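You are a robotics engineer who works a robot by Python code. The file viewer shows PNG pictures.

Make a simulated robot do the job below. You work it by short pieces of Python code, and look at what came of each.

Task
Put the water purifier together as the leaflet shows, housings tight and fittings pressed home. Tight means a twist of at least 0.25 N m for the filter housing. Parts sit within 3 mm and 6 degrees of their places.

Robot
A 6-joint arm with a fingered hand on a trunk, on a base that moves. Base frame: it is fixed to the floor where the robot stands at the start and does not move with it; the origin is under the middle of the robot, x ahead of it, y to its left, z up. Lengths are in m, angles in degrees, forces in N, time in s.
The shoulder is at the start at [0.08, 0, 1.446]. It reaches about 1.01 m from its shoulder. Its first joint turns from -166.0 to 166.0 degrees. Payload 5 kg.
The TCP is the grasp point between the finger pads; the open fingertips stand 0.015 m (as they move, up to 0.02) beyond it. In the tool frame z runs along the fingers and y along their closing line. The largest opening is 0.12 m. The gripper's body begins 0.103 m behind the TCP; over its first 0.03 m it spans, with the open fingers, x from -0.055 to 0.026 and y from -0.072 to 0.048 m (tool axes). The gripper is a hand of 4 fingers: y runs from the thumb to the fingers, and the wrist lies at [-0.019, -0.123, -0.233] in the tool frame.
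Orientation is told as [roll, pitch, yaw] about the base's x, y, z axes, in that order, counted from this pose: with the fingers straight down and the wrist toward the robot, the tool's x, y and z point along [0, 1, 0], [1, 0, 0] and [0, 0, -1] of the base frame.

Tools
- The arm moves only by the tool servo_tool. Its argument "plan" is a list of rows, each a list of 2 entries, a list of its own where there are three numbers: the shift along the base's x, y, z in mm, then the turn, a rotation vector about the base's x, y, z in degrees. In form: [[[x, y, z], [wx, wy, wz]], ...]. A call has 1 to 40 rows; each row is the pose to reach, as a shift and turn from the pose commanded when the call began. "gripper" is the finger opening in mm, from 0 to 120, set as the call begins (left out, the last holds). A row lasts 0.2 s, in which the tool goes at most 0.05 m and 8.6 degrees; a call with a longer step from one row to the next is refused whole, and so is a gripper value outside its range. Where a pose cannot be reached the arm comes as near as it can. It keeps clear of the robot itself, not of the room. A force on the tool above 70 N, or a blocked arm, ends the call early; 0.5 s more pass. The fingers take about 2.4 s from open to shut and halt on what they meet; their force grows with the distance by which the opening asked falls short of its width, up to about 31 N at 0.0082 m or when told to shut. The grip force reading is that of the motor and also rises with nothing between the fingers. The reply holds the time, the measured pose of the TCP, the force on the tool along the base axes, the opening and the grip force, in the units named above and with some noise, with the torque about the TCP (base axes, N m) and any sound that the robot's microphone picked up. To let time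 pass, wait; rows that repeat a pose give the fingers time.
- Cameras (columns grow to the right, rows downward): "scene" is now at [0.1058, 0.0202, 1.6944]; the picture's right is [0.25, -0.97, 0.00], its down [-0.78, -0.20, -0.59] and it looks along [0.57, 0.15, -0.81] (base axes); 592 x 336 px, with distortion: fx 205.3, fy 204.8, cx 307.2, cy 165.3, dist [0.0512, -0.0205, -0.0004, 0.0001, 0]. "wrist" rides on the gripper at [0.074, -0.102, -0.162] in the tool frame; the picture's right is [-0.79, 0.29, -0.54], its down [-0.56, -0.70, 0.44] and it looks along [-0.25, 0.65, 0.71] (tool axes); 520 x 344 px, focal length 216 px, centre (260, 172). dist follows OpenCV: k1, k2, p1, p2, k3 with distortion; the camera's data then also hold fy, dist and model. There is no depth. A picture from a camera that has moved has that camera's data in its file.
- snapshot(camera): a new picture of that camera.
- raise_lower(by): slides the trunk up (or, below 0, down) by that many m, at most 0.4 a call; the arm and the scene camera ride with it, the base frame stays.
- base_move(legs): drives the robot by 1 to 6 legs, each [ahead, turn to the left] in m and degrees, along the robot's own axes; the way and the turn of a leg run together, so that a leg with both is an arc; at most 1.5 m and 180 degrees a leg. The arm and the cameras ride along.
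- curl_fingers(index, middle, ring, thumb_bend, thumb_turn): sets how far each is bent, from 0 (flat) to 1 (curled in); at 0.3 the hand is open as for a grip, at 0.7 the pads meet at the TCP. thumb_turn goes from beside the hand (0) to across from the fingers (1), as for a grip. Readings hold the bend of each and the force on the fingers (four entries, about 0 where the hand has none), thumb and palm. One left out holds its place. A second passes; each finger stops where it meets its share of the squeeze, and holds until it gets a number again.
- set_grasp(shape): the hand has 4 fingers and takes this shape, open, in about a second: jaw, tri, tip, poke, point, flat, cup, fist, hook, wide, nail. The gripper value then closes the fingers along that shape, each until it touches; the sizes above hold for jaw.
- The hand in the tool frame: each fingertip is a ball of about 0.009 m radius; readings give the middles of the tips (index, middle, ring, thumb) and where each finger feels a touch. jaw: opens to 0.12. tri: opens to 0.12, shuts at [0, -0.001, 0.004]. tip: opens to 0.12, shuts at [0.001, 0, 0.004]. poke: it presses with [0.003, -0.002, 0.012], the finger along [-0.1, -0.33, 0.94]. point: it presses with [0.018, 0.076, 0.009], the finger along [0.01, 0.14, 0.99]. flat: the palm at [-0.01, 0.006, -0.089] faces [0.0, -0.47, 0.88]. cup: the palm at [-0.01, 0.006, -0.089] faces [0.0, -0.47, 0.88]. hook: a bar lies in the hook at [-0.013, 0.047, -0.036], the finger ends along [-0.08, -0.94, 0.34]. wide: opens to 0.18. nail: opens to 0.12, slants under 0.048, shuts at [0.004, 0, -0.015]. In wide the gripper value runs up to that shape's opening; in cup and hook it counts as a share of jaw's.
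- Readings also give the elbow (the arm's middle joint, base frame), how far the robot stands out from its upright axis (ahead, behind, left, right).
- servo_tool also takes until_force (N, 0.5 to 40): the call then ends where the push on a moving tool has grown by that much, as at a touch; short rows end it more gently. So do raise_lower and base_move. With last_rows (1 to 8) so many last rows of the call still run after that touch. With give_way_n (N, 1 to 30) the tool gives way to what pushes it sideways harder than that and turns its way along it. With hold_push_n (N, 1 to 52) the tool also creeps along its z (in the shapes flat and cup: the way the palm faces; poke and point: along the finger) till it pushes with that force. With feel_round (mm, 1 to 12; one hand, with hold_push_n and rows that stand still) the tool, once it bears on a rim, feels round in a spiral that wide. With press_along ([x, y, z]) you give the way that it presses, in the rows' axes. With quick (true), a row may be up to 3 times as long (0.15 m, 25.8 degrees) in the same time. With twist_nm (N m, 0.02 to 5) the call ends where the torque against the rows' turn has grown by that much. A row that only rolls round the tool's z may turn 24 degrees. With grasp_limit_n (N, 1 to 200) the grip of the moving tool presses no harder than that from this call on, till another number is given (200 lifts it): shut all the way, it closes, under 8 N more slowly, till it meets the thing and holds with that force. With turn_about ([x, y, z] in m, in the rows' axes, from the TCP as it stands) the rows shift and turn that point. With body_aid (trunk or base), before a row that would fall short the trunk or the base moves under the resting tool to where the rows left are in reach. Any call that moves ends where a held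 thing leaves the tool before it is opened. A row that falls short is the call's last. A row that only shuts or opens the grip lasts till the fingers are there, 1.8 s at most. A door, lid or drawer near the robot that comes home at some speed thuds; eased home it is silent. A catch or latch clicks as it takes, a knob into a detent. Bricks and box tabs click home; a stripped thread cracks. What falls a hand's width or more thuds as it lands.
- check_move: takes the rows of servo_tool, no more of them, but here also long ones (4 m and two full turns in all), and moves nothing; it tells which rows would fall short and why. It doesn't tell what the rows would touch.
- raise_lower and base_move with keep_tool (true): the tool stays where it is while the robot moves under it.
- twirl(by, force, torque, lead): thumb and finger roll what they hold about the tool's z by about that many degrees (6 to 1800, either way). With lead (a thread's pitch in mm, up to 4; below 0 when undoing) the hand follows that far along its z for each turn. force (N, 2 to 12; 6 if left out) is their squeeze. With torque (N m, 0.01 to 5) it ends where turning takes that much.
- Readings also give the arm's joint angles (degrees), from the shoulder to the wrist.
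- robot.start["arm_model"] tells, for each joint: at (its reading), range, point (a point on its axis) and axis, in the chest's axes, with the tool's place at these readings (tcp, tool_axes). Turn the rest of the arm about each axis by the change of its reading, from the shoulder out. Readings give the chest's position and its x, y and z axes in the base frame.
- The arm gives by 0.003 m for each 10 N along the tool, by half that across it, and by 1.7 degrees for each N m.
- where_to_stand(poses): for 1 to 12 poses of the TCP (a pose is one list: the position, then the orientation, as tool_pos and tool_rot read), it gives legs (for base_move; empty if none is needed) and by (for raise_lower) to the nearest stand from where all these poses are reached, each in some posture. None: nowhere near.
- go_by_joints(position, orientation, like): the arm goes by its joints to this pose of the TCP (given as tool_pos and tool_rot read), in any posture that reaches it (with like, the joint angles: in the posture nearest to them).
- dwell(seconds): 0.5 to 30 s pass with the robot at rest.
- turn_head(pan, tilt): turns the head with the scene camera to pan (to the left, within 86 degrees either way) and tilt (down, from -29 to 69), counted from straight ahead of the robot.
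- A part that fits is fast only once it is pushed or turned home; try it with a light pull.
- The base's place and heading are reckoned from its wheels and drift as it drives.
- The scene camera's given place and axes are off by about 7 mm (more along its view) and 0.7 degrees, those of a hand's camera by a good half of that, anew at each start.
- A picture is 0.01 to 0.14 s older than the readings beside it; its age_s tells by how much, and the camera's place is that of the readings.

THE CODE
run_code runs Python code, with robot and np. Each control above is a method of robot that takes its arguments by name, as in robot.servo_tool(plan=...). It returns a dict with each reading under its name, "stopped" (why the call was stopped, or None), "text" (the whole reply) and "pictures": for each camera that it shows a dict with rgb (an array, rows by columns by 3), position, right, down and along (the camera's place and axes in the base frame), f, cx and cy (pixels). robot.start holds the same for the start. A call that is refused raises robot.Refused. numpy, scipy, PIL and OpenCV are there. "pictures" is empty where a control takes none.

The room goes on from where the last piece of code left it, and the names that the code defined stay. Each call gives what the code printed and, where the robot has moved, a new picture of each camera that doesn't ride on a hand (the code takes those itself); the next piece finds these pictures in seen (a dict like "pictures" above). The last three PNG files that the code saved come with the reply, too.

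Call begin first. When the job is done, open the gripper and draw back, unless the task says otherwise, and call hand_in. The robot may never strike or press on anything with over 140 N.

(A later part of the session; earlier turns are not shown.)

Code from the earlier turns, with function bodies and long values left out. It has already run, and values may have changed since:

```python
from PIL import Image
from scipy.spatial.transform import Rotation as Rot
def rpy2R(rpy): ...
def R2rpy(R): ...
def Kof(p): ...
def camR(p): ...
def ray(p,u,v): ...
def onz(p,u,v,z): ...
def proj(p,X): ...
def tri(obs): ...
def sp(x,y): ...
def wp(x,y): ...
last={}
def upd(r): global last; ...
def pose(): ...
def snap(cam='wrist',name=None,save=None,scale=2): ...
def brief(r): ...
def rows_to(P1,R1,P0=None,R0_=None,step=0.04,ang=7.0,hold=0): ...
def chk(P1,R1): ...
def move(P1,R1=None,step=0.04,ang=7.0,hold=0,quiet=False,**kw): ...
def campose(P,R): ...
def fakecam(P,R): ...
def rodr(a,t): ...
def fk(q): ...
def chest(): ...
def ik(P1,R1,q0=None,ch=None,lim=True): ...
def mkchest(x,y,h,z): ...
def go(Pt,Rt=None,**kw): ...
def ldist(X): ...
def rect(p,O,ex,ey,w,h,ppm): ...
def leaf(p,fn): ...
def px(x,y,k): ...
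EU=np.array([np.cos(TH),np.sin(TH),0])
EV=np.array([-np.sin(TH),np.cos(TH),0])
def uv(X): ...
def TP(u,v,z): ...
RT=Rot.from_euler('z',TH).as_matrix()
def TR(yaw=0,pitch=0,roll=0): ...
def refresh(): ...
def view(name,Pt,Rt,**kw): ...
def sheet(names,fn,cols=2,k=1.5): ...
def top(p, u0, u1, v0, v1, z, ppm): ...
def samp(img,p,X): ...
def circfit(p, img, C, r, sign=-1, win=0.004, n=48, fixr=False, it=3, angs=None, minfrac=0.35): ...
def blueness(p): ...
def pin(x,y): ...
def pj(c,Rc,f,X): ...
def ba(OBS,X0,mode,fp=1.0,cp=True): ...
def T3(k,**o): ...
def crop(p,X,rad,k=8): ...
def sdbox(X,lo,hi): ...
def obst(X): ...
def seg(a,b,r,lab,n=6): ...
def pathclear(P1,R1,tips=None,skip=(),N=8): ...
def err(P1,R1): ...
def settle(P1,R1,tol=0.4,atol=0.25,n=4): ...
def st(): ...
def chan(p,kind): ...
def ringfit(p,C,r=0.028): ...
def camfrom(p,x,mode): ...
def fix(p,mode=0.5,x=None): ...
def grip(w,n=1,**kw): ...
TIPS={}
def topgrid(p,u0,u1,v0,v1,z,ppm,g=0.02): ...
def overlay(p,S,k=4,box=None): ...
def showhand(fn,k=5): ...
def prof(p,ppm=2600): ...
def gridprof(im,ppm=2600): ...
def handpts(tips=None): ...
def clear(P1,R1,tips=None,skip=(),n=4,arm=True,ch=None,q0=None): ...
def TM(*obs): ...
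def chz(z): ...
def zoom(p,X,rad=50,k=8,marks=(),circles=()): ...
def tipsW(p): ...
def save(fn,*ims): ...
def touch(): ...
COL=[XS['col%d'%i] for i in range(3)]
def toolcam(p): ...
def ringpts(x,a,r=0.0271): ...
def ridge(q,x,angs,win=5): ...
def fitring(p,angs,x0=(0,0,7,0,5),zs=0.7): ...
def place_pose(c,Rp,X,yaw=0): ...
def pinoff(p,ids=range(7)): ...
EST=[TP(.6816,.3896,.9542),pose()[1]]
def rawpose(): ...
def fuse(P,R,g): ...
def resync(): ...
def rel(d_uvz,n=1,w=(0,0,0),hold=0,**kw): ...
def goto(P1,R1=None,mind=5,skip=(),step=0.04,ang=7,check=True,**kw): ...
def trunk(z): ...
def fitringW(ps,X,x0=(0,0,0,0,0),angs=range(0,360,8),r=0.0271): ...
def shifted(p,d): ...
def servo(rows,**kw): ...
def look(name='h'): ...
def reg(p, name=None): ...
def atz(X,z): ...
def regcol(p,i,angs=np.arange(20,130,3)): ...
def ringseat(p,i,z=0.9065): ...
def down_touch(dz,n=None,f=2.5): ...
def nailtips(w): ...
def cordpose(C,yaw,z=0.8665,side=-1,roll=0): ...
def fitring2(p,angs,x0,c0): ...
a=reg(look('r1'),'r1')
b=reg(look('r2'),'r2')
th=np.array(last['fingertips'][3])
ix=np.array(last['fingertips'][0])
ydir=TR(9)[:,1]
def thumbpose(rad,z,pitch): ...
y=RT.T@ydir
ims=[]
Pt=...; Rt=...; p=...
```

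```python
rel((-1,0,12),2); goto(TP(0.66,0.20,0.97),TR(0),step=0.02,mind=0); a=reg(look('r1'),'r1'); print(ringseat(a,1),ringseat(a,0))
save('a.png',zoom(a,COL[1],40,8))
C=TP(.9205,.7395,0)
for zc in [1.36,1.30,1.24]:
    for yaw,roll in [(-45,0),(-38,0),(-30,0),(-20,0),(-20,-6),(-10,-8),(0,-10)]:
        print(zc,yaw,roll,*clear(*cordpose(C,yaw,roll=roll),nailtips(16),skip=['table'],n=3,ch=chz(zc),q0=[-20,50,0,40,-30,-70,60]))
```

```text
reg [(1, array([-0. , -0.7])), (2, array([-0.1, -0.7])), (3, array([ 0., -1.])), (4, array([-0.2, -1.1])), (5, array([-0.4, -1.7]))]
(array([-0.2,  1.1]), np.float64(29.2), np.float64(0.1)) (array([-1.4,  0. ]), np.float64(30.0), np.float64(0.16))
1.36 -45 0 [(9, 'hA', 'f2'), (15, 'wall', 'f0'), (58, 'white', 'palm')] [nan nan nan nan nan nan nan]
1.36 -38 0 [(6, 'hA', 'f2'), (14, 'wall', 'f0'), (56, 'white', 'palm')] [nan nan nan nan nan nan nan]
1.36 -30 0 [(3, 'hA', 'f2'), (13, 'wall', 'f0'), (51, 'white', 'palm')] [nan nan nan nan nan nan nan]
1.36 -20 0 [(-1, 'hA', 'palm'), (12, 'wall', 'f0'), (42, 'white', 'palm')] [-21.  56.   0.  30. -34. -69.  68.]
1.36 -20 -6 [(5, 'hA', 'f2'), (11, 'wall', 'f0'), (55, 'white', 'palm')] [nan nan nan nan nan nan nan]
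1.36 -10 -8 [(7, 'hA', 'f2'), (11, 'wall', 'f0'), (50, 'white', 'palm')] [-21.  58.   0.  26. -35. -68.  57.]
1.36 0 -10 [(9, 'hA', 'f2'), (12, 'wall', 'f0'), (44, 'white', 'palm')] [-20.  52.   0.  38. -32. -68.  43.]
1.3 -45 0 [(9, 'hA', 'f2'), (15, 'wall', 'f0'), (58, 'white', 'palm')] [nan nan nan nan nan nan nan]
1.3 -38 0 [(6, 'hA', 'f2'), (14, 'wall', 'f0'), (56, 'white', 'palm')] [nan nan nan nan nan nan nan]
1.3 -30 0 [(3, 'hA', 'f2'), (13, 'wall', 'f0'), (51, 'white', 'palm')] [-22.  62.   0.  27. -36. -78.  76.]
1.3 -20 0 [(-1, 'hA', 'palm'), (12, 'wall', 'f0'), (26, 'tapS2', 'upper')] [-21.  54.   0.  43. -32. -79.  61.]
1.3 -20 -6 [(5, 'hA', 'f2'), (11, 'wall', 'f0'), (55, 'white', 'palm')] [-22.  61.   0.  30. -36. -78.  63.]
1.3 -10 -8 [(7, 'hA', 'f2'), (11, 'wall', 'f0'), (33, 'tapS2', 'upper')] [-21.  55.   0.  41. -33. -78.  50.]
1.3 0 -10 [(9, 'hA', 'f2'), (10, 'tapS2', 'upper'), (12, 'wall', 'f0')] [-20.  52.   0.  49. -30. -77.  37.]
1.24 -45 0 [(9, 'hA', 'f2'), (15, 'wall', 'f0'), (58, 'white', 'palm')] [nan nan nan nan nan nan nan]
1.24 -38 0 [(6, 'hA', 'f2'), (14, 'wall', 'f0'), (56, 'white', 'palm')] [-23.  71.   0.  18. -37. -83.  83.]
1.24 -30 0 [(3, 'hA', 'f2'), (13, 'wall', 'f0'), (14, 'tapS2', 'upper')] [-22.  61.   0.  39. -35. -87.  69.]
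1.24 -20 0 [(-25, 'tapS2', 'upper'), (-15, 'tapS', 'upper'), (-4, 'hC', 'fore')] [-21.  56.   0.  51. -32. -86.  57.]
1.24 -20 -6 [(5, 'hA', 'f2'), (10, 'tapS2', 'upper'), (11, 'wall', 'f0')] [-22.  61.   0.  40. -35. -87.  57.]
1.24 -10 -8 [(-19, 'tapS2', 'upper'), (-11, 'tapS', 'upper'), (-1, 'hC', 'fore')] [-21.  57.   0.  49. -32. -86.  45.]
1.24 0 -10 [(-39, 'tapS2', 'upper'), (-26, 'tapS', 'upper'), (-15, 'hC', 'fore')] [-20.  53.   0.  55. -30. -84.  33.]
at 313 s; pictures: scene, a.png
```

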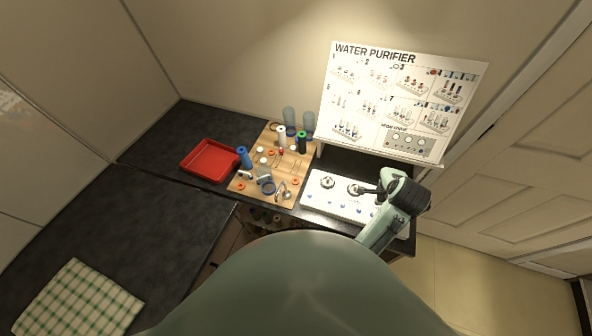

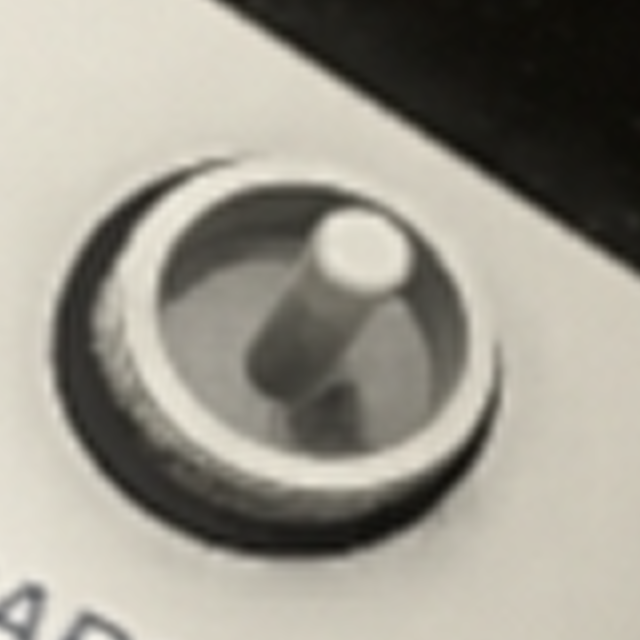

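```python
grip(4); refresh(); print(last['fingertips']); th=np.array(last['fingertips'][3])
def thpose(u,v,z,Rt): return TP(u,v,z)-Rt@th,Rt
for zc in [1.38,1.43]:
  for Rt,nm in [(TR(0,-15,-12),'a'),(TR(-15,-15,-8),'b'),(TR(-10,-10,-12),'c')]:
    for u,v in [(.912,.743),(.81,.745)]:
        print(zc,nm,u,*clear(*thpose(u,v,.883,Rt),skip=['table'],n=3,ch=chz(zc),q0=[-20,50,0,40,-30,-70,60]))
```

```text
[[0.003, 0.0057, 0.004], [-0.0105, -0.004, -0.0633], [-0.0323, -0.0078, -0.0733], [0.0, -0.0098, 0.003]]
1.38 a 0.912 [(4, 'wall', 'f0'), (20, 'hA', 'f2'), (57, 'white', 'palm')] [-23.  51.   0.  33. -50. -58.  57.]
1.38 a 0.81 [(17, 'blue', 'wrist'), (22, 'capA', 'thumb'), (26, 'hC', 'fore')] [-29.  35.   0.  64. -47. -73.  50.]
1.38 b 0.912 [(2, 'wall', 'f0'), (14, 'hA', 'f2'), (63, 'white', 'palm')] [nan nan nan nan nan nan nan]
1.38 b 0.81 [(24, 'capA', 'thumb'), (25, 'blue', 'wrist'), (29, 'white', 'f2')] [-30.  40.   0.  55. -51. -80.  66.]
1.38 c 0.912 [(-3, 'wall', 'f0'), (19, 'hA', 'f2'), (72, 'white', 'palm')] [nan nan nan nan nan nan nan]
1.38 c 0.81 [(25, 'capA', 'thumb'), (36, 'white', 'f2'), (39, 'blue', 'wrist')] [-29.  42.   0.  54. -46. -80.  58.]
1.43 a 0.912 [(4, 'wall', 'f0'), (20, 'hA', 'f2'), (57, 'white', 'palm')] [nan nan nan nan nan nan nan]
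1.43 a 0.81 [(17, 'blue', 'wrist'), (22, 'capA', 'thumb'), (38, 'white', 'f2')] [-29.  35.   0.  55. -49. -67.  57.]
1.43 b 0.912 [(2, 'wall', 'f0'), (14, 'hA', 'f2'), (63, 'white', 'palm')] [nan nan nan nan nan nan nan]
1.43 b 0.81 [(24, 'capA', 'thumb'), (25, 'blue', 'wrist'), (29, 'white', 'f2')] [-30.  41.   0.  44. -52. -74.  74.]
1.43 c 0.912 [(-3, 'wall', 'f0'), (19, 'hA', 'f2'), (72, 'white', 'palm')] [nan nan nan nan nan nan nan]
1.43 c 0.81 [(25, 'capA', 'thumb'), (36, 'white', 'f2'), (39, 'blue', 'wrist')] [-29.  43.   0.  43. -48. -74.  65.]
at 315 s; pictures: scene
```

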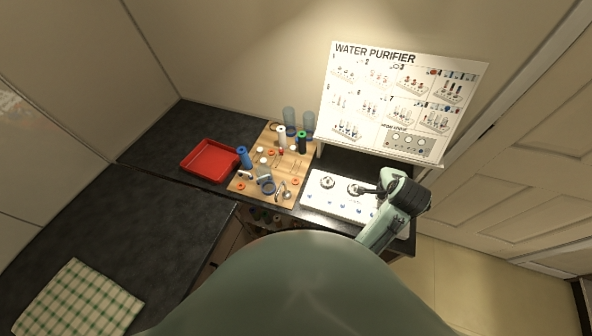

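```python
Rt=TR(0,-19,-10)
for u in [.909,.86,.83]: print(clear(*thpose(u,.742,.883,Rt),skip=['table'],n=3,ch=chz(1.39),q0=[-20,50,0,40,-30,-70,60]))
goto(TP(0.66,0.30,1.0),TR(0)); trunk(1.45)
goto(TP(0.66,0.42,1.07),TR(0))
goto(TP(0.74,0.66,1.08),TR(0,-5,-5))
goto(TP(0.86,0.745,1.06),Rt); trunk(1.39)
goto(*thpose(.895,.745,.97,Rt),step=0.03)
goto(*thpose(.909,.742,.905,Rt),step=0.02); st()
p=look(); o=ringfit(p,TP(.921,.7395,.8747),0.027); print(uv(o[0])*1000,o[1:],[uv(t)*1000 for t in tipsW(p)])
save('a.png',zoom(p,TP(.915,.74,.89),70,6,tipsW(p),[(o[0],0.027)]))
```

```text
([(11, 'wall', 'f0'), (18, 'hA', 'f2'), (44, 'blue', 'fore')], array([-23.,  46.,   0.,  39., -53., -56.,  60.]))
([(21, 'hA', 'f2'), (22, 'hC', 'fore'), (33, 'blue', 'wrist')], array([-26.,  38.,   0.,  55., -50., -63.,  56.]))
([(16, 'blue', 'wrist'), (18, 'hC', 'fore'), (33, 'capA', 'thumb')], array([-28.,  34.,   0.,  62., -50., -67.,  54.]))
t 331.7 uvz [916.8 740.3 909.6] r/p/yaw [-10.1 -19.2  -0. ] F [-0.2 -0.  -0.4] T [-0.02  0.   -0.02] w 0.0061 g 4.7 ff [0.1, 0.1, 0.2, 0.0, 0.0, 0.0] 
[919.4617 739.5689 874.7   ] (np.float64(0.027320638355847013), np.float64(0.4063389325749227), np.float64(0.5833333333333334), np.float64(0.0069456419865152295)) [array([924.0073, 743.3454, 906.7323]), array([908.8728, 740.568 , 903.0605])]
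at 332 s; pictures: scene, a.png
```

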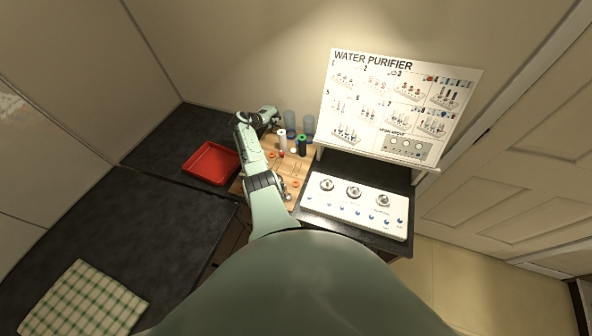

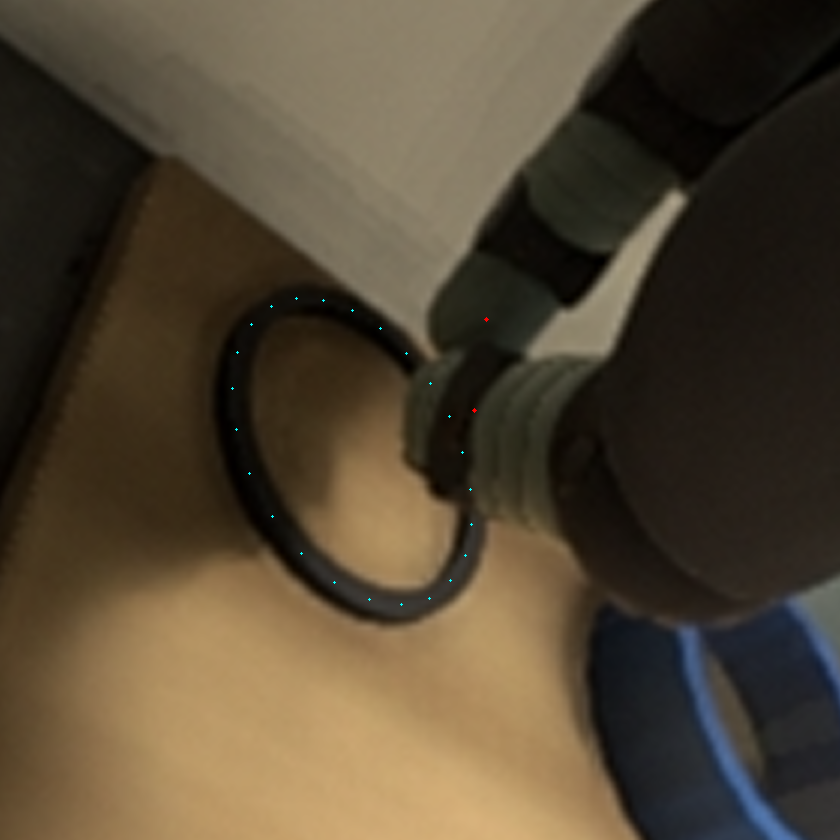

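```python
rel((0,0,-13),3,hold=1); down_touch(14,10,f=2); p=look(); print([uv(t)*1000 for t in tipsW(p)])
rel((-30,0,0.3),10,until_force=6,hold=1); refresh(); st(); print(touch())
p=look(); save('a.png',zoom(p,TP(.89,.74,.88),70,6,tipsW(p)))
```

```text
t 335.1 uvz [917.5 740.5 890.4] r/p/yaw [-10.1 -19.2  -0.1] F [-0.3 -0.1 -0.1] T [0.   0.   0.02] w 0.0061 g 4.8 ff [0.0, 0.0, 0.1, 0.1, 0.1, 0.0] 
[]
[array([924.3516, 743.0478, 887.6923]), array([909.2127, 740.2924, 884.0219])]
t 338.4 uvz [888.8 744.3 892.9] r/p/yaw [-10.  -19.2   0. ] F [1.5 0.1 3.2] T [-0.    0.03  0.02] w 0.0047 g 0.1 ff [0.0, 0.1, 0.0, 0.0, 3.2, 0.0] 
['touch: [-, -, -, [0.005, -0.0177, 0.0134]]']
at 338 s; pictures: scene, a.png
```

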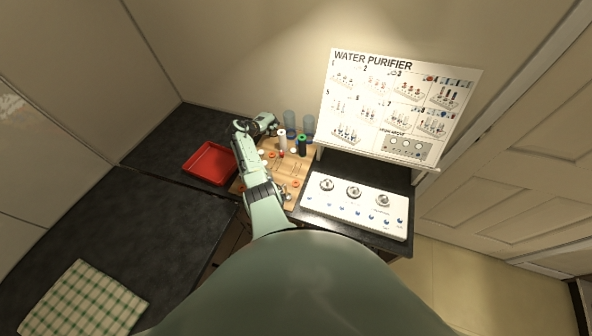

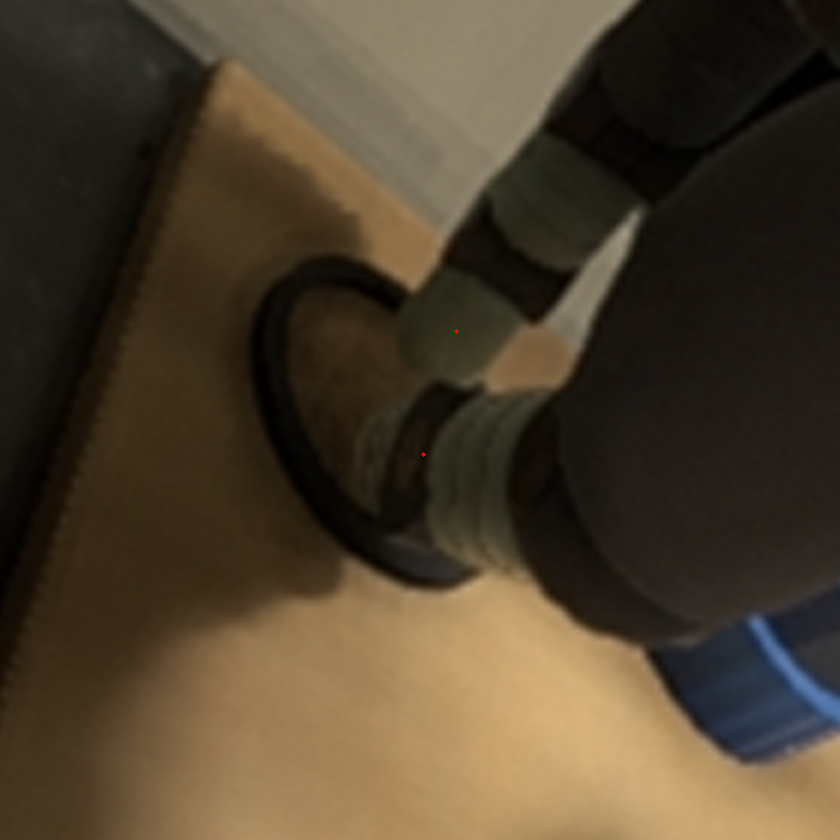

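```python
rel((-55,0,0.8),14,until_force=7,hold=1); refresh(); st(); print(touch())
rel((5,0,1),2); rel((2,0,25),4,hold=1); refresh()
p=look(); o=ringfit(p,TP(.845,.742,.8747),0.027); print(None if o is None else (uv(o[0])*1000,o[1:]))
save('a.png',zoom(p,TP(.84,.74,.88),70,6,tipsW(p)))
```

```text
t 342.2 uvz [831.5 741.  892.4] r/p/yaw [-10.  -19.2   0. ] F [ 1.2 -0.9  2.7] T [-0.02 -0.03  0.02] w 0.0039 g 0.0 ff [0.0, 0.0, 0.0, 0.1, 2.7, 0.1] 
['touch: [-, -, -, [0.004, -0.017, 0.0147]]']
(array([839.1577, 741.4652, 874.7   ]), (np.float64(0.026798035136119634), np.float64(0.5206002164220187), np.float64(0.7291666666666666), np.float64(0.006579805334892653)))
at 345 s; pictures: scene, a.png
```

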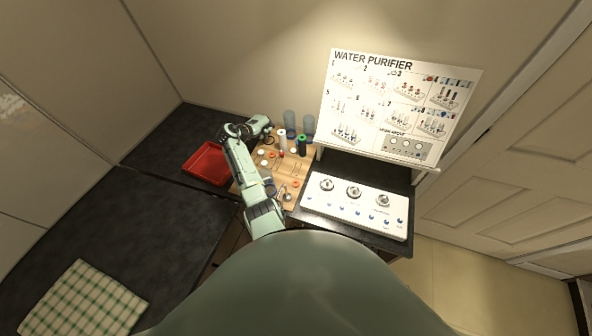

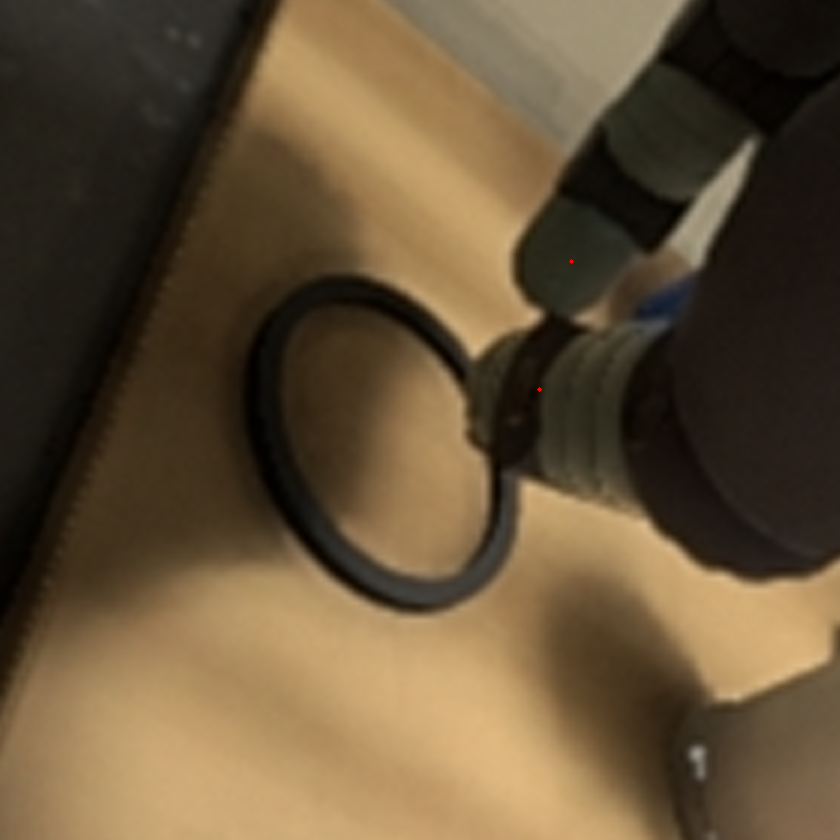

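```python
goto(TP(0.83,0.75,1.0),TR(-10,-5,-3),step=0.03)
upd(robot.set_grasp(shape='nail')); grip(16); refresh()
C=TP(.839,.7415,0)
Pt,Rt=cordpose(C,-25); print(clear(Pt,Rt,skip=['table']))
goto(atz(Pt,0.98),Rt)
goto(atz(Pt,0.895),Rt,step=0.025)
p=look(); o=ringfit(p,atz(C,.8747),0.027); print(uv(o[0])*1000,o[1:])
Pt,Rt=cordpose(o[0],-25)
goto(atz(Pt,0.874),Rt,step=0.008,skip=['table']); p=look(); a=zoom(p,atz(C,.88),50,5,tipsW(p)); print([uv(t)*1000 for t in tipsW(p)])
down_touch(14,f=3)
r=grip(0,1,grasp_limit_n=5,hold_push_n=3); resync(); st(); print(last['fingertips'],touch())
p=look(); b=zoom(p,atz(C,.88),50,5,tipsW(p))
rel((0,0,16),3,hold=1); refresh(); st(); print(last['fingertips'],touch())
p=look(); save('a.png',a,b,zoom(p,atz(C,.896),50,5,tipsW(p)))
```

```text
([(14, 'capA', 'thumb'), (17, 'white', 'palm'), (31, 'tray', 'thumb'), (44, 'blue', 'wrist')], array([-26.,  43.,   0.,  49., -35., -81.,  73.]))
[841.4201 741.6815 874.7   ] (np.float64(0.026470809321963475), np.float64(0.26493757306255905), np.float64(0.5208333333333334), np.float64(0.00545709599101234))
[array([832.9708, 747.2452, 889.6783]), array([799.8099, 759.6436, 891.582 ])]
t 358.1 uvz [817.  750.6 866.5] r/p/yaw [  0.1  -0.1 -24.8] F [-0.8  0.3  2.2] T [-0.01 -0.02  0.  ] w 0.0171 g 0.1 ff [2.0, 0.0, 0.0, 0.0, 0.0, 0.0] 
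['touch: [[0.009, 0.0118, -0.0052], -, -, -]']
t 359.9 uvz [815.8 751.6 866.4] r/p/yaw [  0.1   0.  -24.8] F [ 0.1 -0.1  2.3] T [ 0.02 -0.03  0.01] w 0.0 g 5.4 ff [5.8, 0.0, 0.0, 0.0, 4.0, 0.1] 
[[0.0057, 0.0064, -0.015], [-0.0107, -0.0036, -0.064], [-0.0323, -0.0079, -0.0725], [0.0022, -0.0114, -0.0166]] ['touch: [[0.0041, 0.0035, -0.0087], -, -, [0.0013, -0.003, -0.0089]]']
t 361.6 uvz [816.4 751.7 881.4] r/p/yaw [  0.    0.1 -24.8] F [ 0.2 -0.2 -0.4] T [0.03 0.02 0.01] w 0.0 g 4.7 ff [3.1, 0.0, 0.0, 0.0, 3.3, 0.1] 
[[0.0057, 0.0064, -0.015], [-0.011, -0.0032, -0.0677], [-0.0329, -0.006, -0.0768], [0.0022, -0.0114, -0.0166]] ['touch: [[0.0016, 0.0004, -0.0077], -, -, [0.0006, -0.0027, -0.0083]]']
at 362 s; pictures: scene, a.png
```

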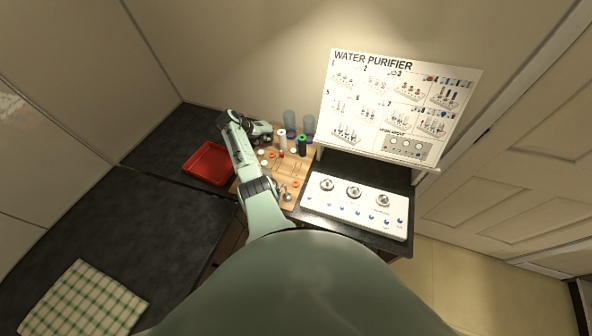

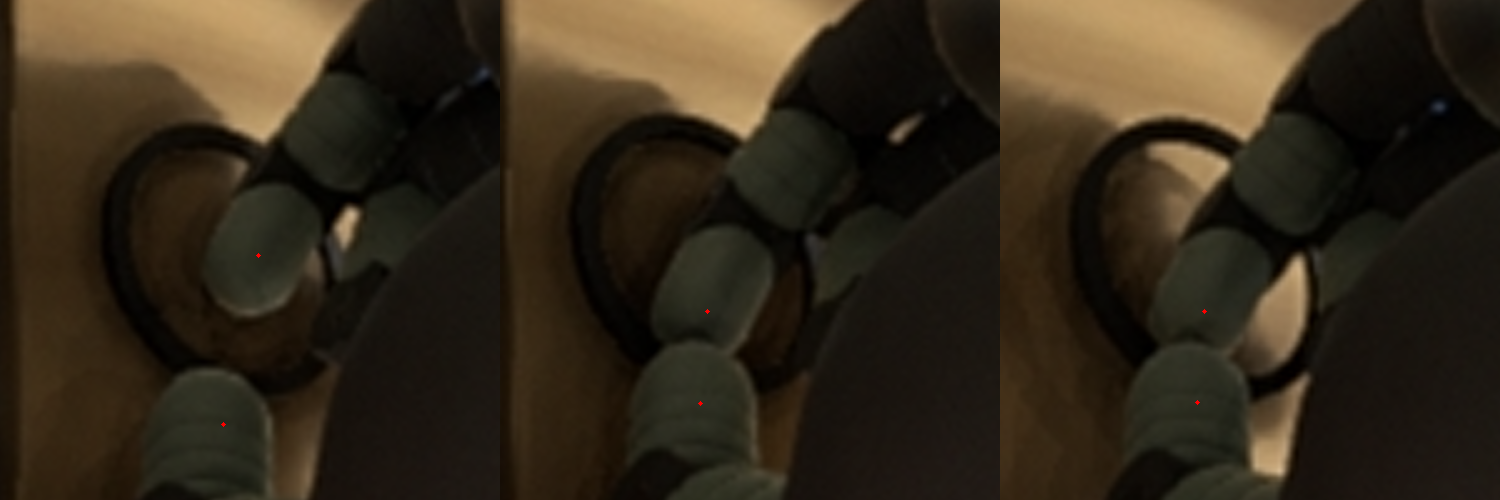

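```python
goto(atz(EST[0],1.045),step=0.02,mind=0)
goto(TP(0.72,0.66,1.06),TR(-10),step=0.03)
trunk(1.44)
goto(TP(0.655,0.42,1.045),TR(-10),step=0.03)
goto(TP(0.64,0.22,0.99),TR(-10),step=0.03)
goto(TP(0.61,0.22,0.935),TR(-10),step=0.025); st(); print(touch())
p=look('rg')
xr,im=fitring2(p,list(range(-55,75,5))+list(range(165,235,5)),[3,25,-5,1,0],[1,-2,-6])
Rp=Rot.from_rotvec(np.radians([xr[3],xr[4],0])).as_matrix(); cr=xr[:3]/1000
rel((0,0,20),1)
Pt,Rt=place_pose(cr,Rp,atz(COL[2],0.955),-10); goto(Pt,Rt,step=0.015); p=reg(look())
Pt,Rt=place_pose(cr,Rp,atz(COL[2],0.9405),-10); goto(Pt,Rt,step=0.005,skip=['c3'],until_force=2); st(); p=reg(look()); P,R=p['tool']
o=circfit(p,chan(p,'lum'),COL[2],0.0201,+1,win=0.002,fixr=True); print(uv(P+R@cr-COL[2])*1000, None if o is None else (uv(o[0]-COL[2])*1000,o[1:]),touch())
save('a.png',im,zoom(p,P+R@cr,50,8,tipsW(p),[(COL[2],0.0201),(P+R@cr,0.0271)]))
```

```text
t 375.5 uvz [609.5 219.4 932. ] r/p/yaw [  0.    0.1 -10. ] F [ 0.  -0.2  0.1] T [-0.04 -0.02 -0.03] w 0.0 g 5.3 ff [3.6, 0.1, 0.0, 0.1, 3.1, 0.0] 
['touch: [[0.0012, -0.0001, -0.0075], -, -, [-0.0005, -0.0023, -0.008]]']
ring [ 5.76 24.21 -6.44  0.05 -4.29] sd [0.16 0.33 0.37 0.48 0.56] n 40 med 0.035074859044258985 [-0.3132  1.0222]
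reg [(2, array([-0.4, -0.4])), (3, array([-0.4, -0.5])), (4, array([-0.5, -0.8])), (5, array([-0.5, -1.3]))]
t 379.7 uvz [660.4 167.3 933.6] r/p/yaw [ 4.3 -0.1 -9.9] F [ 0.3  0.2 -0.1] T [-0.   -0.02  0.01] w 0.0 g 4.9 ff [3.6, 0.1, 0.1, 0.0, 3.2, 0.0] 
reg [(2, array([-0.2, -0.3])), (3, array([-0.2, -0.3])), (4, array([-0.3, -0.5])), (5, array([-0.4, -1. ]))]
[ 0.1199 -0.2926 21.8178] (array([0.6138, 0.68  , 0.    ]), (0.0201, np.float64(0.1955494845959603), np.float64(0.2708333333333333))) ['touch: [[0.0011, 0.0003, -0.008], -, -, [0.0005, -0.0031, -0.0083]]']
at 380 s; pictures: scene, a.png
```

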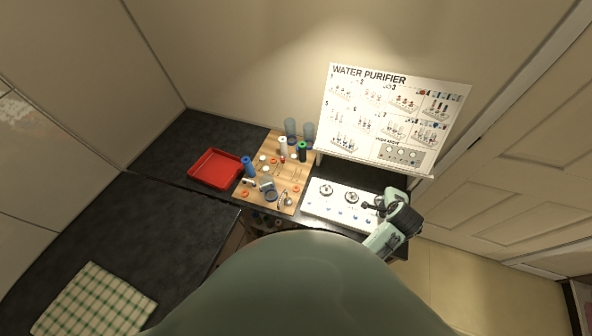

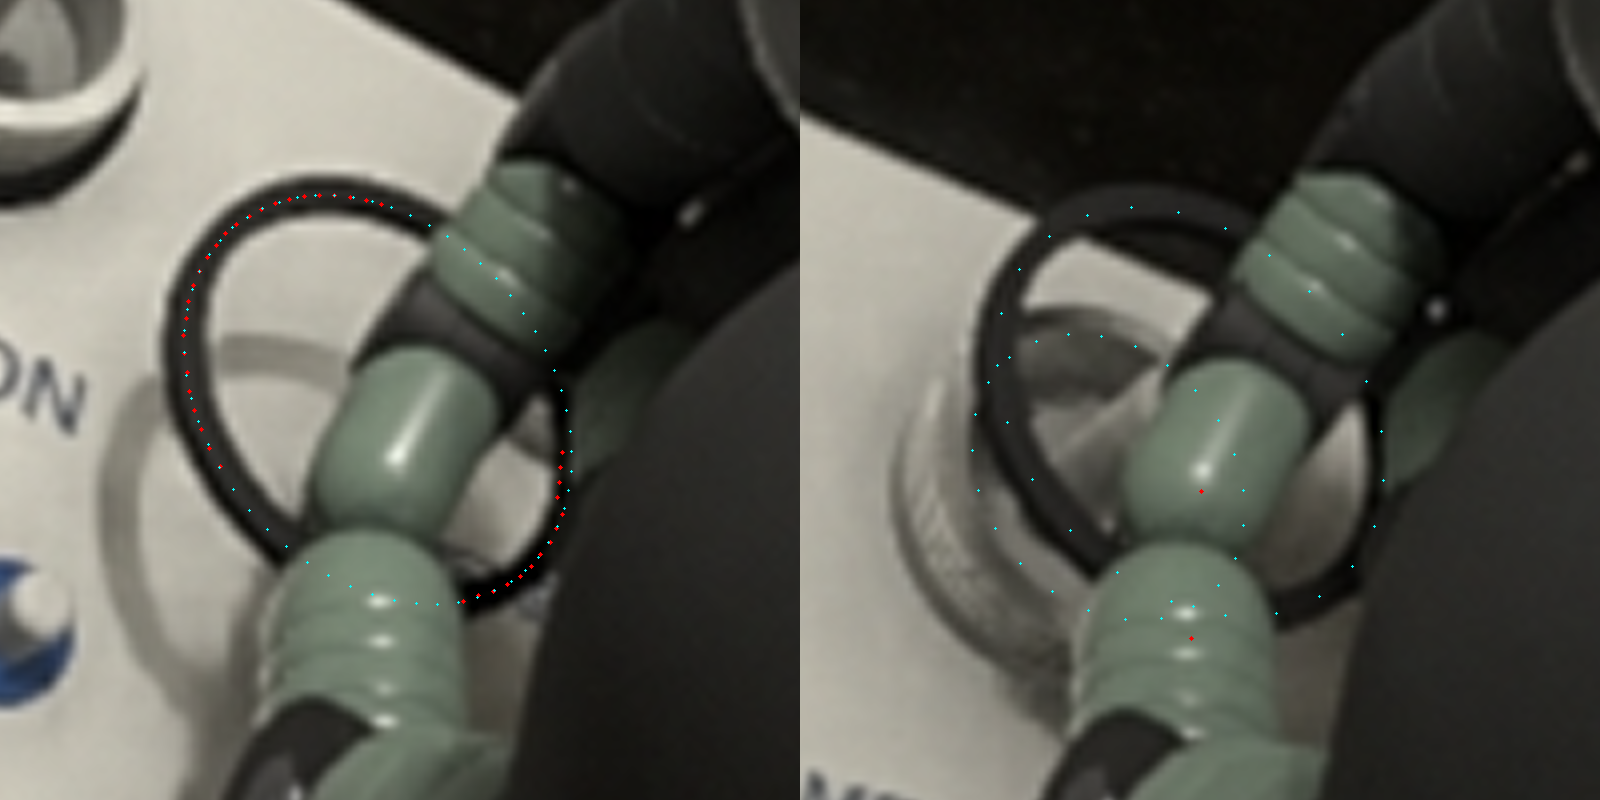

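```python
rel((0.9,0.3,-0.5),1,hold=1); refresh(); p=reg(look()); P,R=p['tool']; print(uv(P+R@cr-COL[2])*1000,touch())
r=grip(12); refresh(); st(); print(touch())
rel((0,0,25),2,hold=1)
goto(TP(0.66,0.09,0.965),TR(0),step=0.03); a=reg(look('r1'),'r1')
goto(TP(0.66,0.06,0.95),TR(12),step=0.03); b=reg(look('r2'),'r2')
save('a.png',zoom(a,COL[2],40,8),zoom(b,COL[2],40,8))
```

```text
reg [(2, array([-0.1, -0.2])), (3, array([ 0. , -0.1])), (4, array([-0.1, -0.1])), (5, array([-0.1, -0.6]))]
[ 1.1357 -0.0661 21.6031] ['touch: [[0.0011, 0.0022, -0.0083], -, -, [0.0003, -0.0032, -0.0076]]']
t 382.7 uvz [660.1 168.6 935. ] r/p/yaw [ 4.2 -0.2 -9.8] F [-4.4  0.8  2.1] T [-0.   -0.12  0.03] w 0.0129 g 0.1 ff [5.6, 0.1, 0.1, 0.1, 0.1, 0.1] 
['touch: [[0.0071, 0.0199, -0.0075], -, -, -]']
reg [(3, array([ 0.8, -0.6])), (4, array([ 0.7, -0.3])), (5, array([ 0.6, -0.6])), (6, array([ 0.4, -0.8]))]
reg [(3, array([ 0.3, -0.1])), (4, array([0.3, 0.4])), (5, array([0.6, 0.5])), (6, array([0.6, 0.5]))]
at 387 s; pictures: scene, a.png
```

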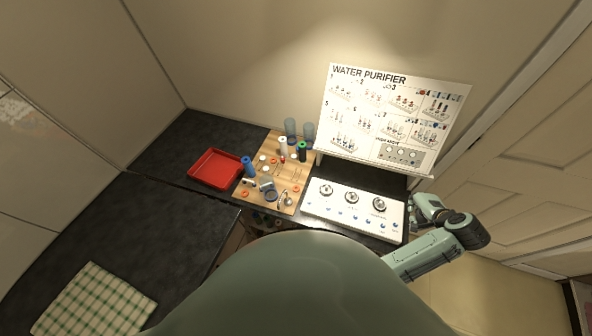

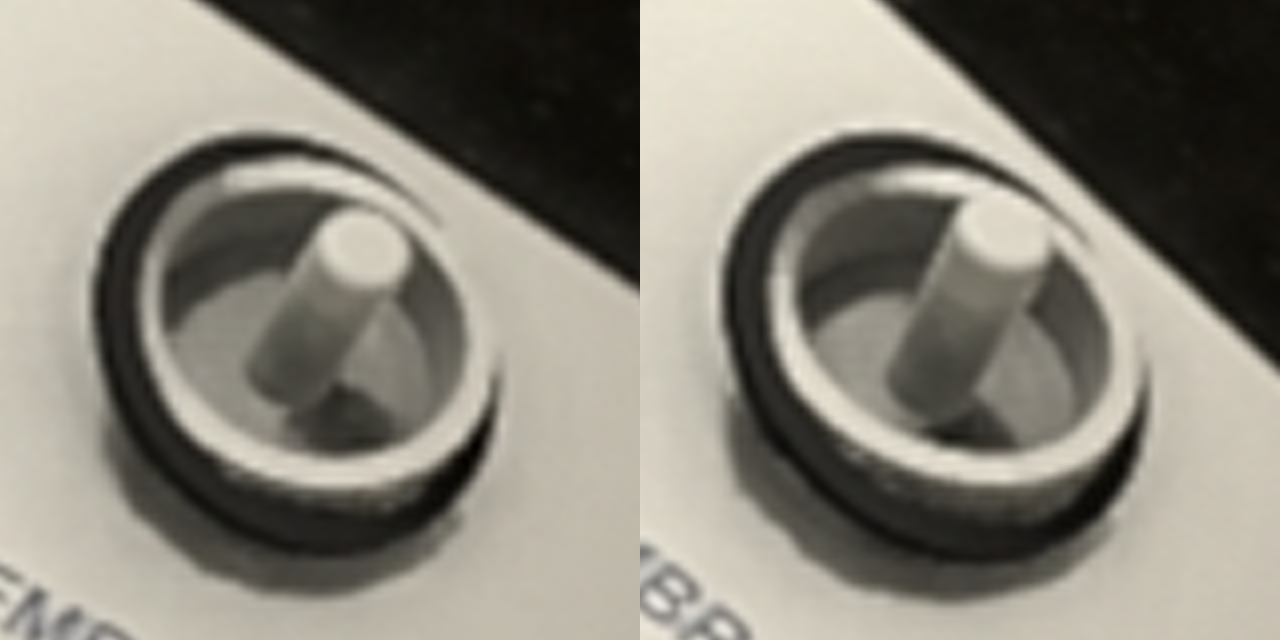

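```python
x,ims=fitringW([a,b],COL[2],[0,-0.5,-5,15,0],angs=range(20,250,6)); save('a.png',*ims)
for yaw in [70,80,90,-90]:
  for zc in [1.45,1.53]:
    print(yaw,zc,clear(atz(COL[2],.93),TR(yaw,-15),TIPS['tip',36],skip=['c3','manifold'],n=2,ch=chz(zc)))
```

```text
ring [ 0.74 -0.52 -4.88 15.86 -0.56] [39, 39] 0.14483999140531828
70 1.45 ([(23, 'leaflet', 'palm'), (37, 'table', 'thumb')], array([  59.,   20.,    0.,   84.,   54., -113.,  -90.]))
70 1.53 ([(23, 'leaflet', 'palm'), (37, 'table', 'thumb')], array([  59.,   20.,    0.,   71.,   50., -105., -102.]))
80 1.45 ([(21, 'leaflet', 'palm'), (37, 'table', 'thumb')], array([  57.,   24.,    0.,   78.,   53., -118.,  -98.]))
80 1.53 ([(21, 'leaflet', 'palm'), (37, 'table', 'thumb')], array([  57.,   24.,    0.,   63.,   48., -110., -109.]))
90 1.45 ([(20, 'leaflet', 'palm'), (37, 'table', 'thumb')], array([  55.,   28.,    0.,   71.,   50., -123., -106.]))
90 1.53 ([(20, 'leaflet', 'palm'), (37, 'table', 'thumb')], array([  55.,   29.,    0.,   56.,   44., -113., -118.]))
-90 1.45 ([(-13, 'leaflet', 'cam'), (37, 'table', 'thumb')], array([  15.,    7.,    0.,  101.,  -54., -105.,   77.]))
-90 1.53 ([(-13, 'leaflet', 'cam'), (37, 'table', 'thumb')], array([ 15.,   6.,   0.,  89., -52., -97.,  88.]))
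at 387 s; pictures: a.png
```

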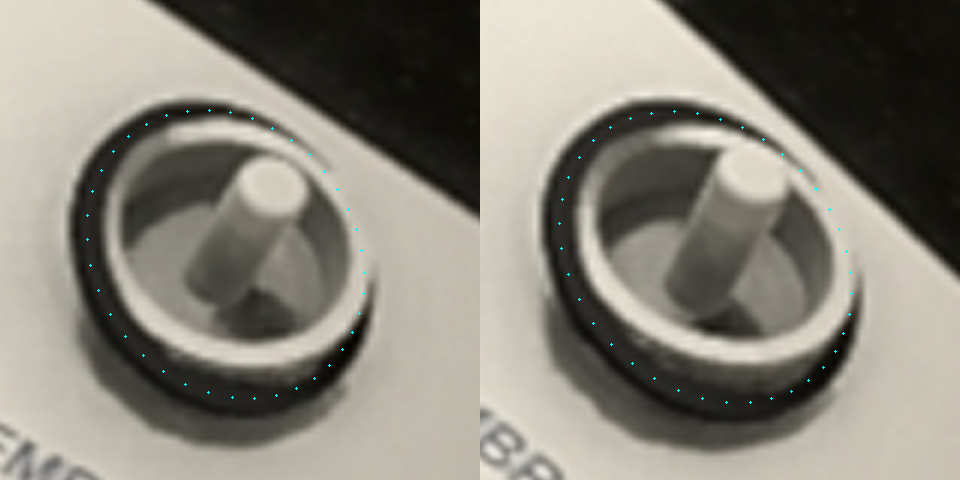

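```python
goto(TP(0.65,0.14,0.99),TR(10)); upd(robot.set_grasp(shape='tip')); grip(50); refresh(); ix=np.array(last['fingertips'][0])
Rt=TR(20,4); X=COL[2]+0.0245*EV+0.0007*EU
goto(atz(X,0.96)-Rt@ix,Rt,step=0.02); p=reg(look())
goto(atz(X,0.938)-Rt@ix,Rt,step=0.008,skip=['c3']); p=reg(look()); print([uv(t-atz(COL[2],0))*1000 for t in tipsW(p)])
a=zoom(p,COL[2],45,7,tipsW(p))
down_touch(10,10,f=3); p=look(); print([uv(t-atz(COL[2],0))*1000 for t in tipsW(p)])
save('a.png',a,zoom(p,COL[2],45,7,tipsW(p)))
```

```text
reg [(1, array([-0.6, -0.7])), (2, array([-0.6, -0.5])), (3, array([-0.2, -0.2])), (4, array([-0.3, -0.3])), (5, array([-0.3, -0.7]))]
reg [(1, array([ 0.1, -0.5])), (2, array([-0.1, -0.3])), (3, array([-0. , -0.1])), (4, array([-0.2, -0. ])), (5, array([-0.4, -0.3])), (6, array([-0.7, -0.5]))]
[array([  1.5786,  23.2421, 938.5034]), array([-62.855 ,   0.0744, 944.1799])]
t 397.9 uvz [655.4 181.6 939.1] r/p/yaw [ 0.   3.9 20.3] F [0.1 0.3 1. ] T [ 0.06 -0.01  0.01] w 0.0501 g 0.0 ff [1.0, 0.1, 0.1, 0.0, 0.1, 0.0] 
['touch: [[-0.0011, 0.0371, 0.0142], -, -, -]']
[array([  1.6991,  23.3   , 931.7712]), array([-62.6195,  -0.5731, 938.4351])]
at 398 s; pictures: scene, a.png
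```

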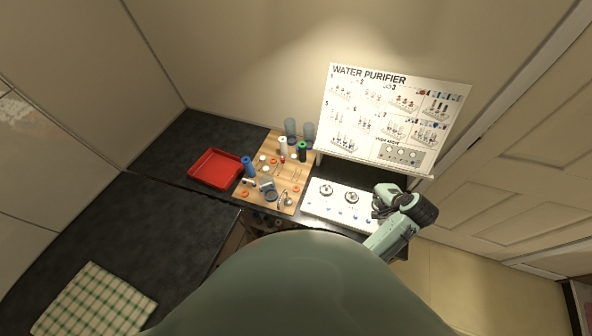

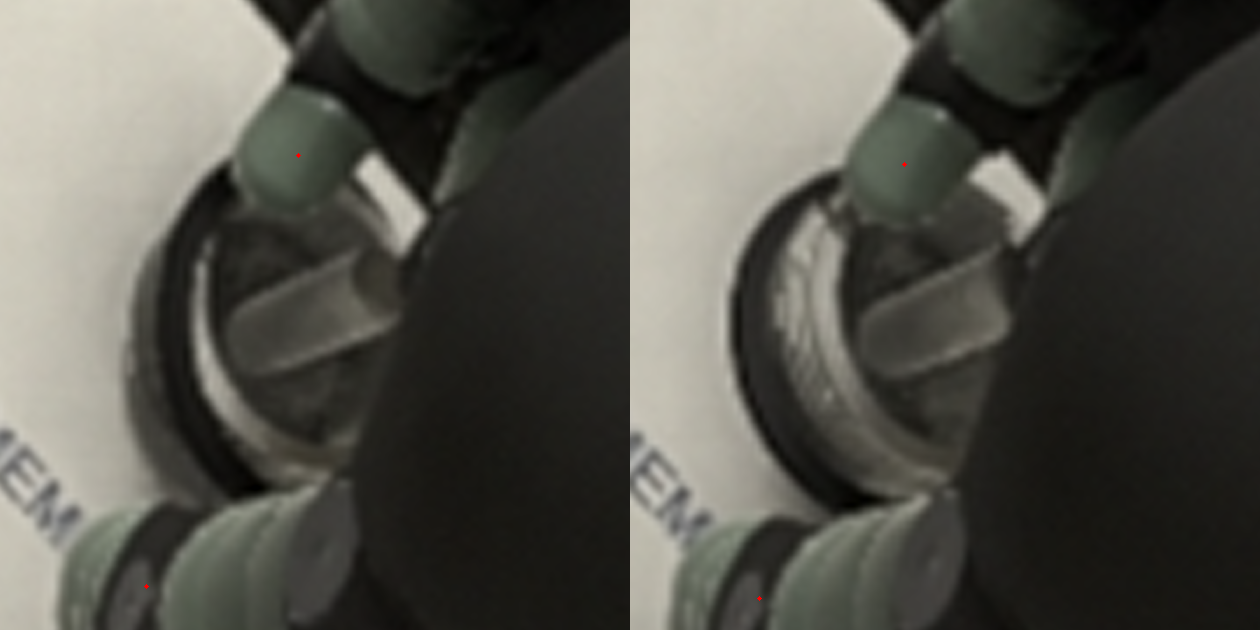

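```python
rel((0,0,25),2,hold=1); goto(TP(0.66,0.10,0.97),TR(0),step=0.03); a=reg(look('r1'),'r1'); print(ringseat(a,2))
save('a.png',zoom(a,COL[2],40,8))
WS={'washC':(.657,.522),'washB':(.763,.685),'washA':(.558,.725)}
for nm,(u,v) in WS.items():
    for yaw in range(-90,91,15):
        best=None
        for zc in [1.42,1.52]:
            Rt=TR(yaw); c,q=clear(TP(u,v,.882)-Rt@[.003,0,-.0155],Rt,nailtips(44),skip=['table','counter'],n=3,ch=chz(zc),q0=[-20,10,0,90,-10,-70,-yaw])
            ok=q is not None and not np.isnan(q).any() and q[1]>-13 and abs(q[5])<114
            if ok: best=(zc,c,q)
        if best and best[1][0][0]>-6: print(nm,yaw,*best)
```

```text
reg [(3, array([ 0.4, -1.5])), (4, array([ 0.3, -1.2])), (5, array([ 0.4, -1.4])), (6, array([ 0.2, -1.1]))]
(array([-2.9,  0.2]), np.float64(29.1), np.float64(0.1))
washC 15 1.52 [(-5, 'manifold', 'f2'), (1, 'tapF', 'thumb'), (3, 'tap', 'palm')] [ -7.  -6.   0. 101.  -8. -58.  14.]
washC 30 1.52 [(0, 'manifold', 'f2'), (0, 'tapS2', 'cam'), (1, 'tapS', 'cam')] [ -1.  -6.   0. 100.   6. -58. -11.]
washC 45 1.52 [(-3, 'manifold', 'thumb'), (3, 'tapS2', 'cam'), (6, 'tapS', 'cam')] [  3.  -3.   0.  98.  19. -62. -33.]
washA -90 1.52 [(9, 'tray', 'thumb'), (21, 'hC', 'f0'), (28, 'u1a', 'thumb')] [ -42.   39.    0.   35.  -18. -107.  151.]
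washA -75 1.52 [(11, 'tray', 'thumb'), (20, 'u1b', 'f0'), (21, 'hC', 'f0')] [ -44.   33.    0.   47.  -25. -107.  137.]
washA -60 1.52 [(7, 'u1b', 'f0'), (17, 'tray', 'thumb'), (22, 'u1m', 'f0')] [ -46.   27.    0.   57.  -31. -105.  123.]
at 400 s; pictures: scene, a.png
```

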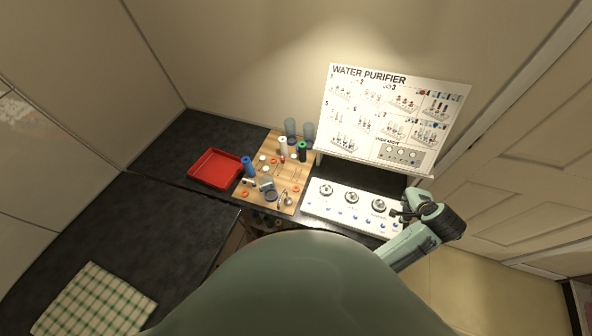

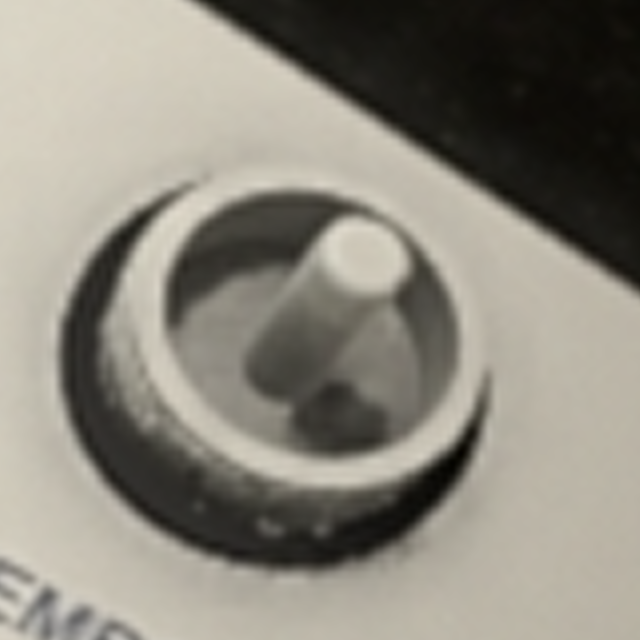

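```python
def handclear(P1,R1,tips,skip=('table','counter'),n=3,lift=(0,)):
    return min((clear(P1+[0,0,h],R1,tips,skip=skip,n=n,arm=False)[0] for h in lift),key=lambda c:c[0][0])
res=[]
for u in np.arange(.625,.69,.01):
    for v in np.arange(.52,.585,.01):
        for yaw in range(-90,91,10):
            Rt=TR(yaw); c=handclear(TP(u,v,.882)-Rt@[.003,0,-.0155],Rt,nailtips(44))
            res.append((c[0][0],round(u,3),round(v,3),yaw,c))
for r_ in sorted(res,reverse=True)[:14]: print(r_)
res=[]
for u in np.arange(.76,.88,.015):
    for v in np.arange(.68,.77,.015):
        for yaw in range(-30,61,15):
            Rt=TR(yaw); c=handclear(TP(u,v,.882)-Rt@[.003,0,-.0155],Rt,nailtips(44))
            res.append((c[0][0],round(u,3),round(v,3),yaw,c))
for r_ in sorted(res,reverse=True)[:8]: print(r_)
```

```text
(6, np.float64(0.685), np.float64(0.55), 60, [(6, 'tapS', 'cam'), (11, 'u2b', 'f0'), (13, 'tap', 'cam')])
(6, np.float64(0.685), np.float64(0.55), 30, [(6, 'tapS', 'cam'), (7, 'hC', 'cam'), (13, 'tap', 'cam')])
(6, np.float64(0.685), np.float64(0.54), 60, [(6, 'manifold', 'thumb'), (13, 'tapS', 'cam'), (15, 'u2b', 'f0')])
(6, np.float64(0.675), np.float64(0.55), 30, [(6, 'tapS', 'cam'), (11, 'hC', 'cam'), (13, 'tap', 'cam')])
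(6, np.float64(0.675), np.float64(0.54), 60, [(6, 'manifold', 'thumb'), (6, 'u2b', 'f0'), (10, 'tapS', 'cam')])
(5, np.float64(0.685), np.float64(0.57), 40, [(5, 'tapS', 'cam'), (8, 'hC', 'cam'), (14, 'tap', 'cam')])
(5, np.float64(0.685), np.float64(0.53), 20, [(5, 'hC', 'cam'), (5, 'manifold', 'f2'), (7, 'tapS', 'cam')])
(5, np.float64(0.675), np.float64(0.58), 40, [(5, 'hC', 'cam'), (5, 'u2b', 'f0'), (12, 'tapS', 'cam')])
(5, np.float64(0.675), np.float64(0.57), 40, [(5, 'tapS', 'cam'), (9, 'u2b', 'f0'), (13, 'hC', 'cam')])
(5, np.float64(0.675), np.float64(0.53), 20, [(5, 'manifold', 'f2'), (6, 'tapS', 'cam'), (9, 'hC', 'cam')])
(5, np.float64(0.665), np.float64(0.55), 30, [(5, 'tapF', 'thumb'), (8, 'tap', 'palm'), (8, 'tapS', 'cam')])
(5, np.float64(0.665), np.float64(0.53), 20, [(5, 'manifold', 'f2'), (6, 'tapF', 'thumb'), (7, 'tapS', 'cam')])
(5, np.float64(0.635), np.float64(0.55), 80, [(5, 'u2b', 'f2'), (8, 'u2m', 'f0'), (9, 'hC', 'palm')])
(4, np.float64(0.675), np.float64(0.56), 30, [(4, 'hC', 'cam'), (12, 'tap', 'wrist'), (13, 'tapS', 'cam')])
(26, np.float64(0.85), np.float64(0.755), -30, [(26, 'hA', 'f2'), (29, 'white', 'palm'), (40, 'capA', 'thumb')])
(23, np.float64(0.835), np.float64(0.755), -30, [(23, 'white', 'palm'), (30, 'capA', 'thumb'), (38, 'hA', 'f2')])
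(21, np.float64(0.85), np.float64(0.755), -15, [(21, 'hA', 'f2'), (28, 'capA', 'thumb'), (32, 'white', 'palm')])
(20, np.float64(0.865), np.float64(0.755), 15, [(20, 'hA', 'palm'), (22, 'white', 'palm'), (34, 'capA', 'thumb')])
(20, np.float64(0.85), np.float64(0.755), 0, [(20, 'capA', 'thumb'), (21, 'hA', 'palm'), (27, 'white', 'palm')])
(20, np.float64(0.82), np.float64(0.755), -30, [(20, 'white', 'palm'), (22, 'capA', 'thumb'), (26, 'tray', 'thumb')])
(19, np.float64(0.865), np.float64(0.755), 30, [(19, 'white', 'wrist'), (21, 'hA', 'palm'), (33, 'wall', 'f2')])
(19, np.float64(0.85), np.float64(0.755), 15, [(19, 'capA', 'thumb'), (20, 'white', 'palm'), (24, 'hA', 'palm')])
at 400 s; pictures: none, as the robot has not moved
```

```python
goto(TP(0.66,0.30,1.02),TR(10)); trunk(1.50)
goto(TP(0.67,0.44,1.06),TR(10)); a=reg(look('q1'),'q1')
goto(TP(0.67,0.50,1.06),TR(25)); b=reg(look('q2'),'q2')
Image.fromarray(np.hstack([topgrid(a,.49,.78,.44,.66,.876,3000),topgrid(b,.49,.78,.44,.66,.876,3000)])).save('a.png')
Image.fromarray(np.hstack([topgrid(a,.49,.64,.48,.66,1.0,3500),topgrid(b,.49,.64,.48,.66,1.0,3500)])).save('b.png')
Image.fromarray(np.hstack([topgrid(a,.55,.78,.40,.52,.904,3000),topgrid(b,.55,.78,.40,.52,.904,3000)])).save('c.png')
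```

```text
reg [(0, array([ 0.5, -0.6]))]
reg [(0, array([ 0.2, -1.6]))]
at 408 s; pictures: scene, a.png, b.png, c.png
```

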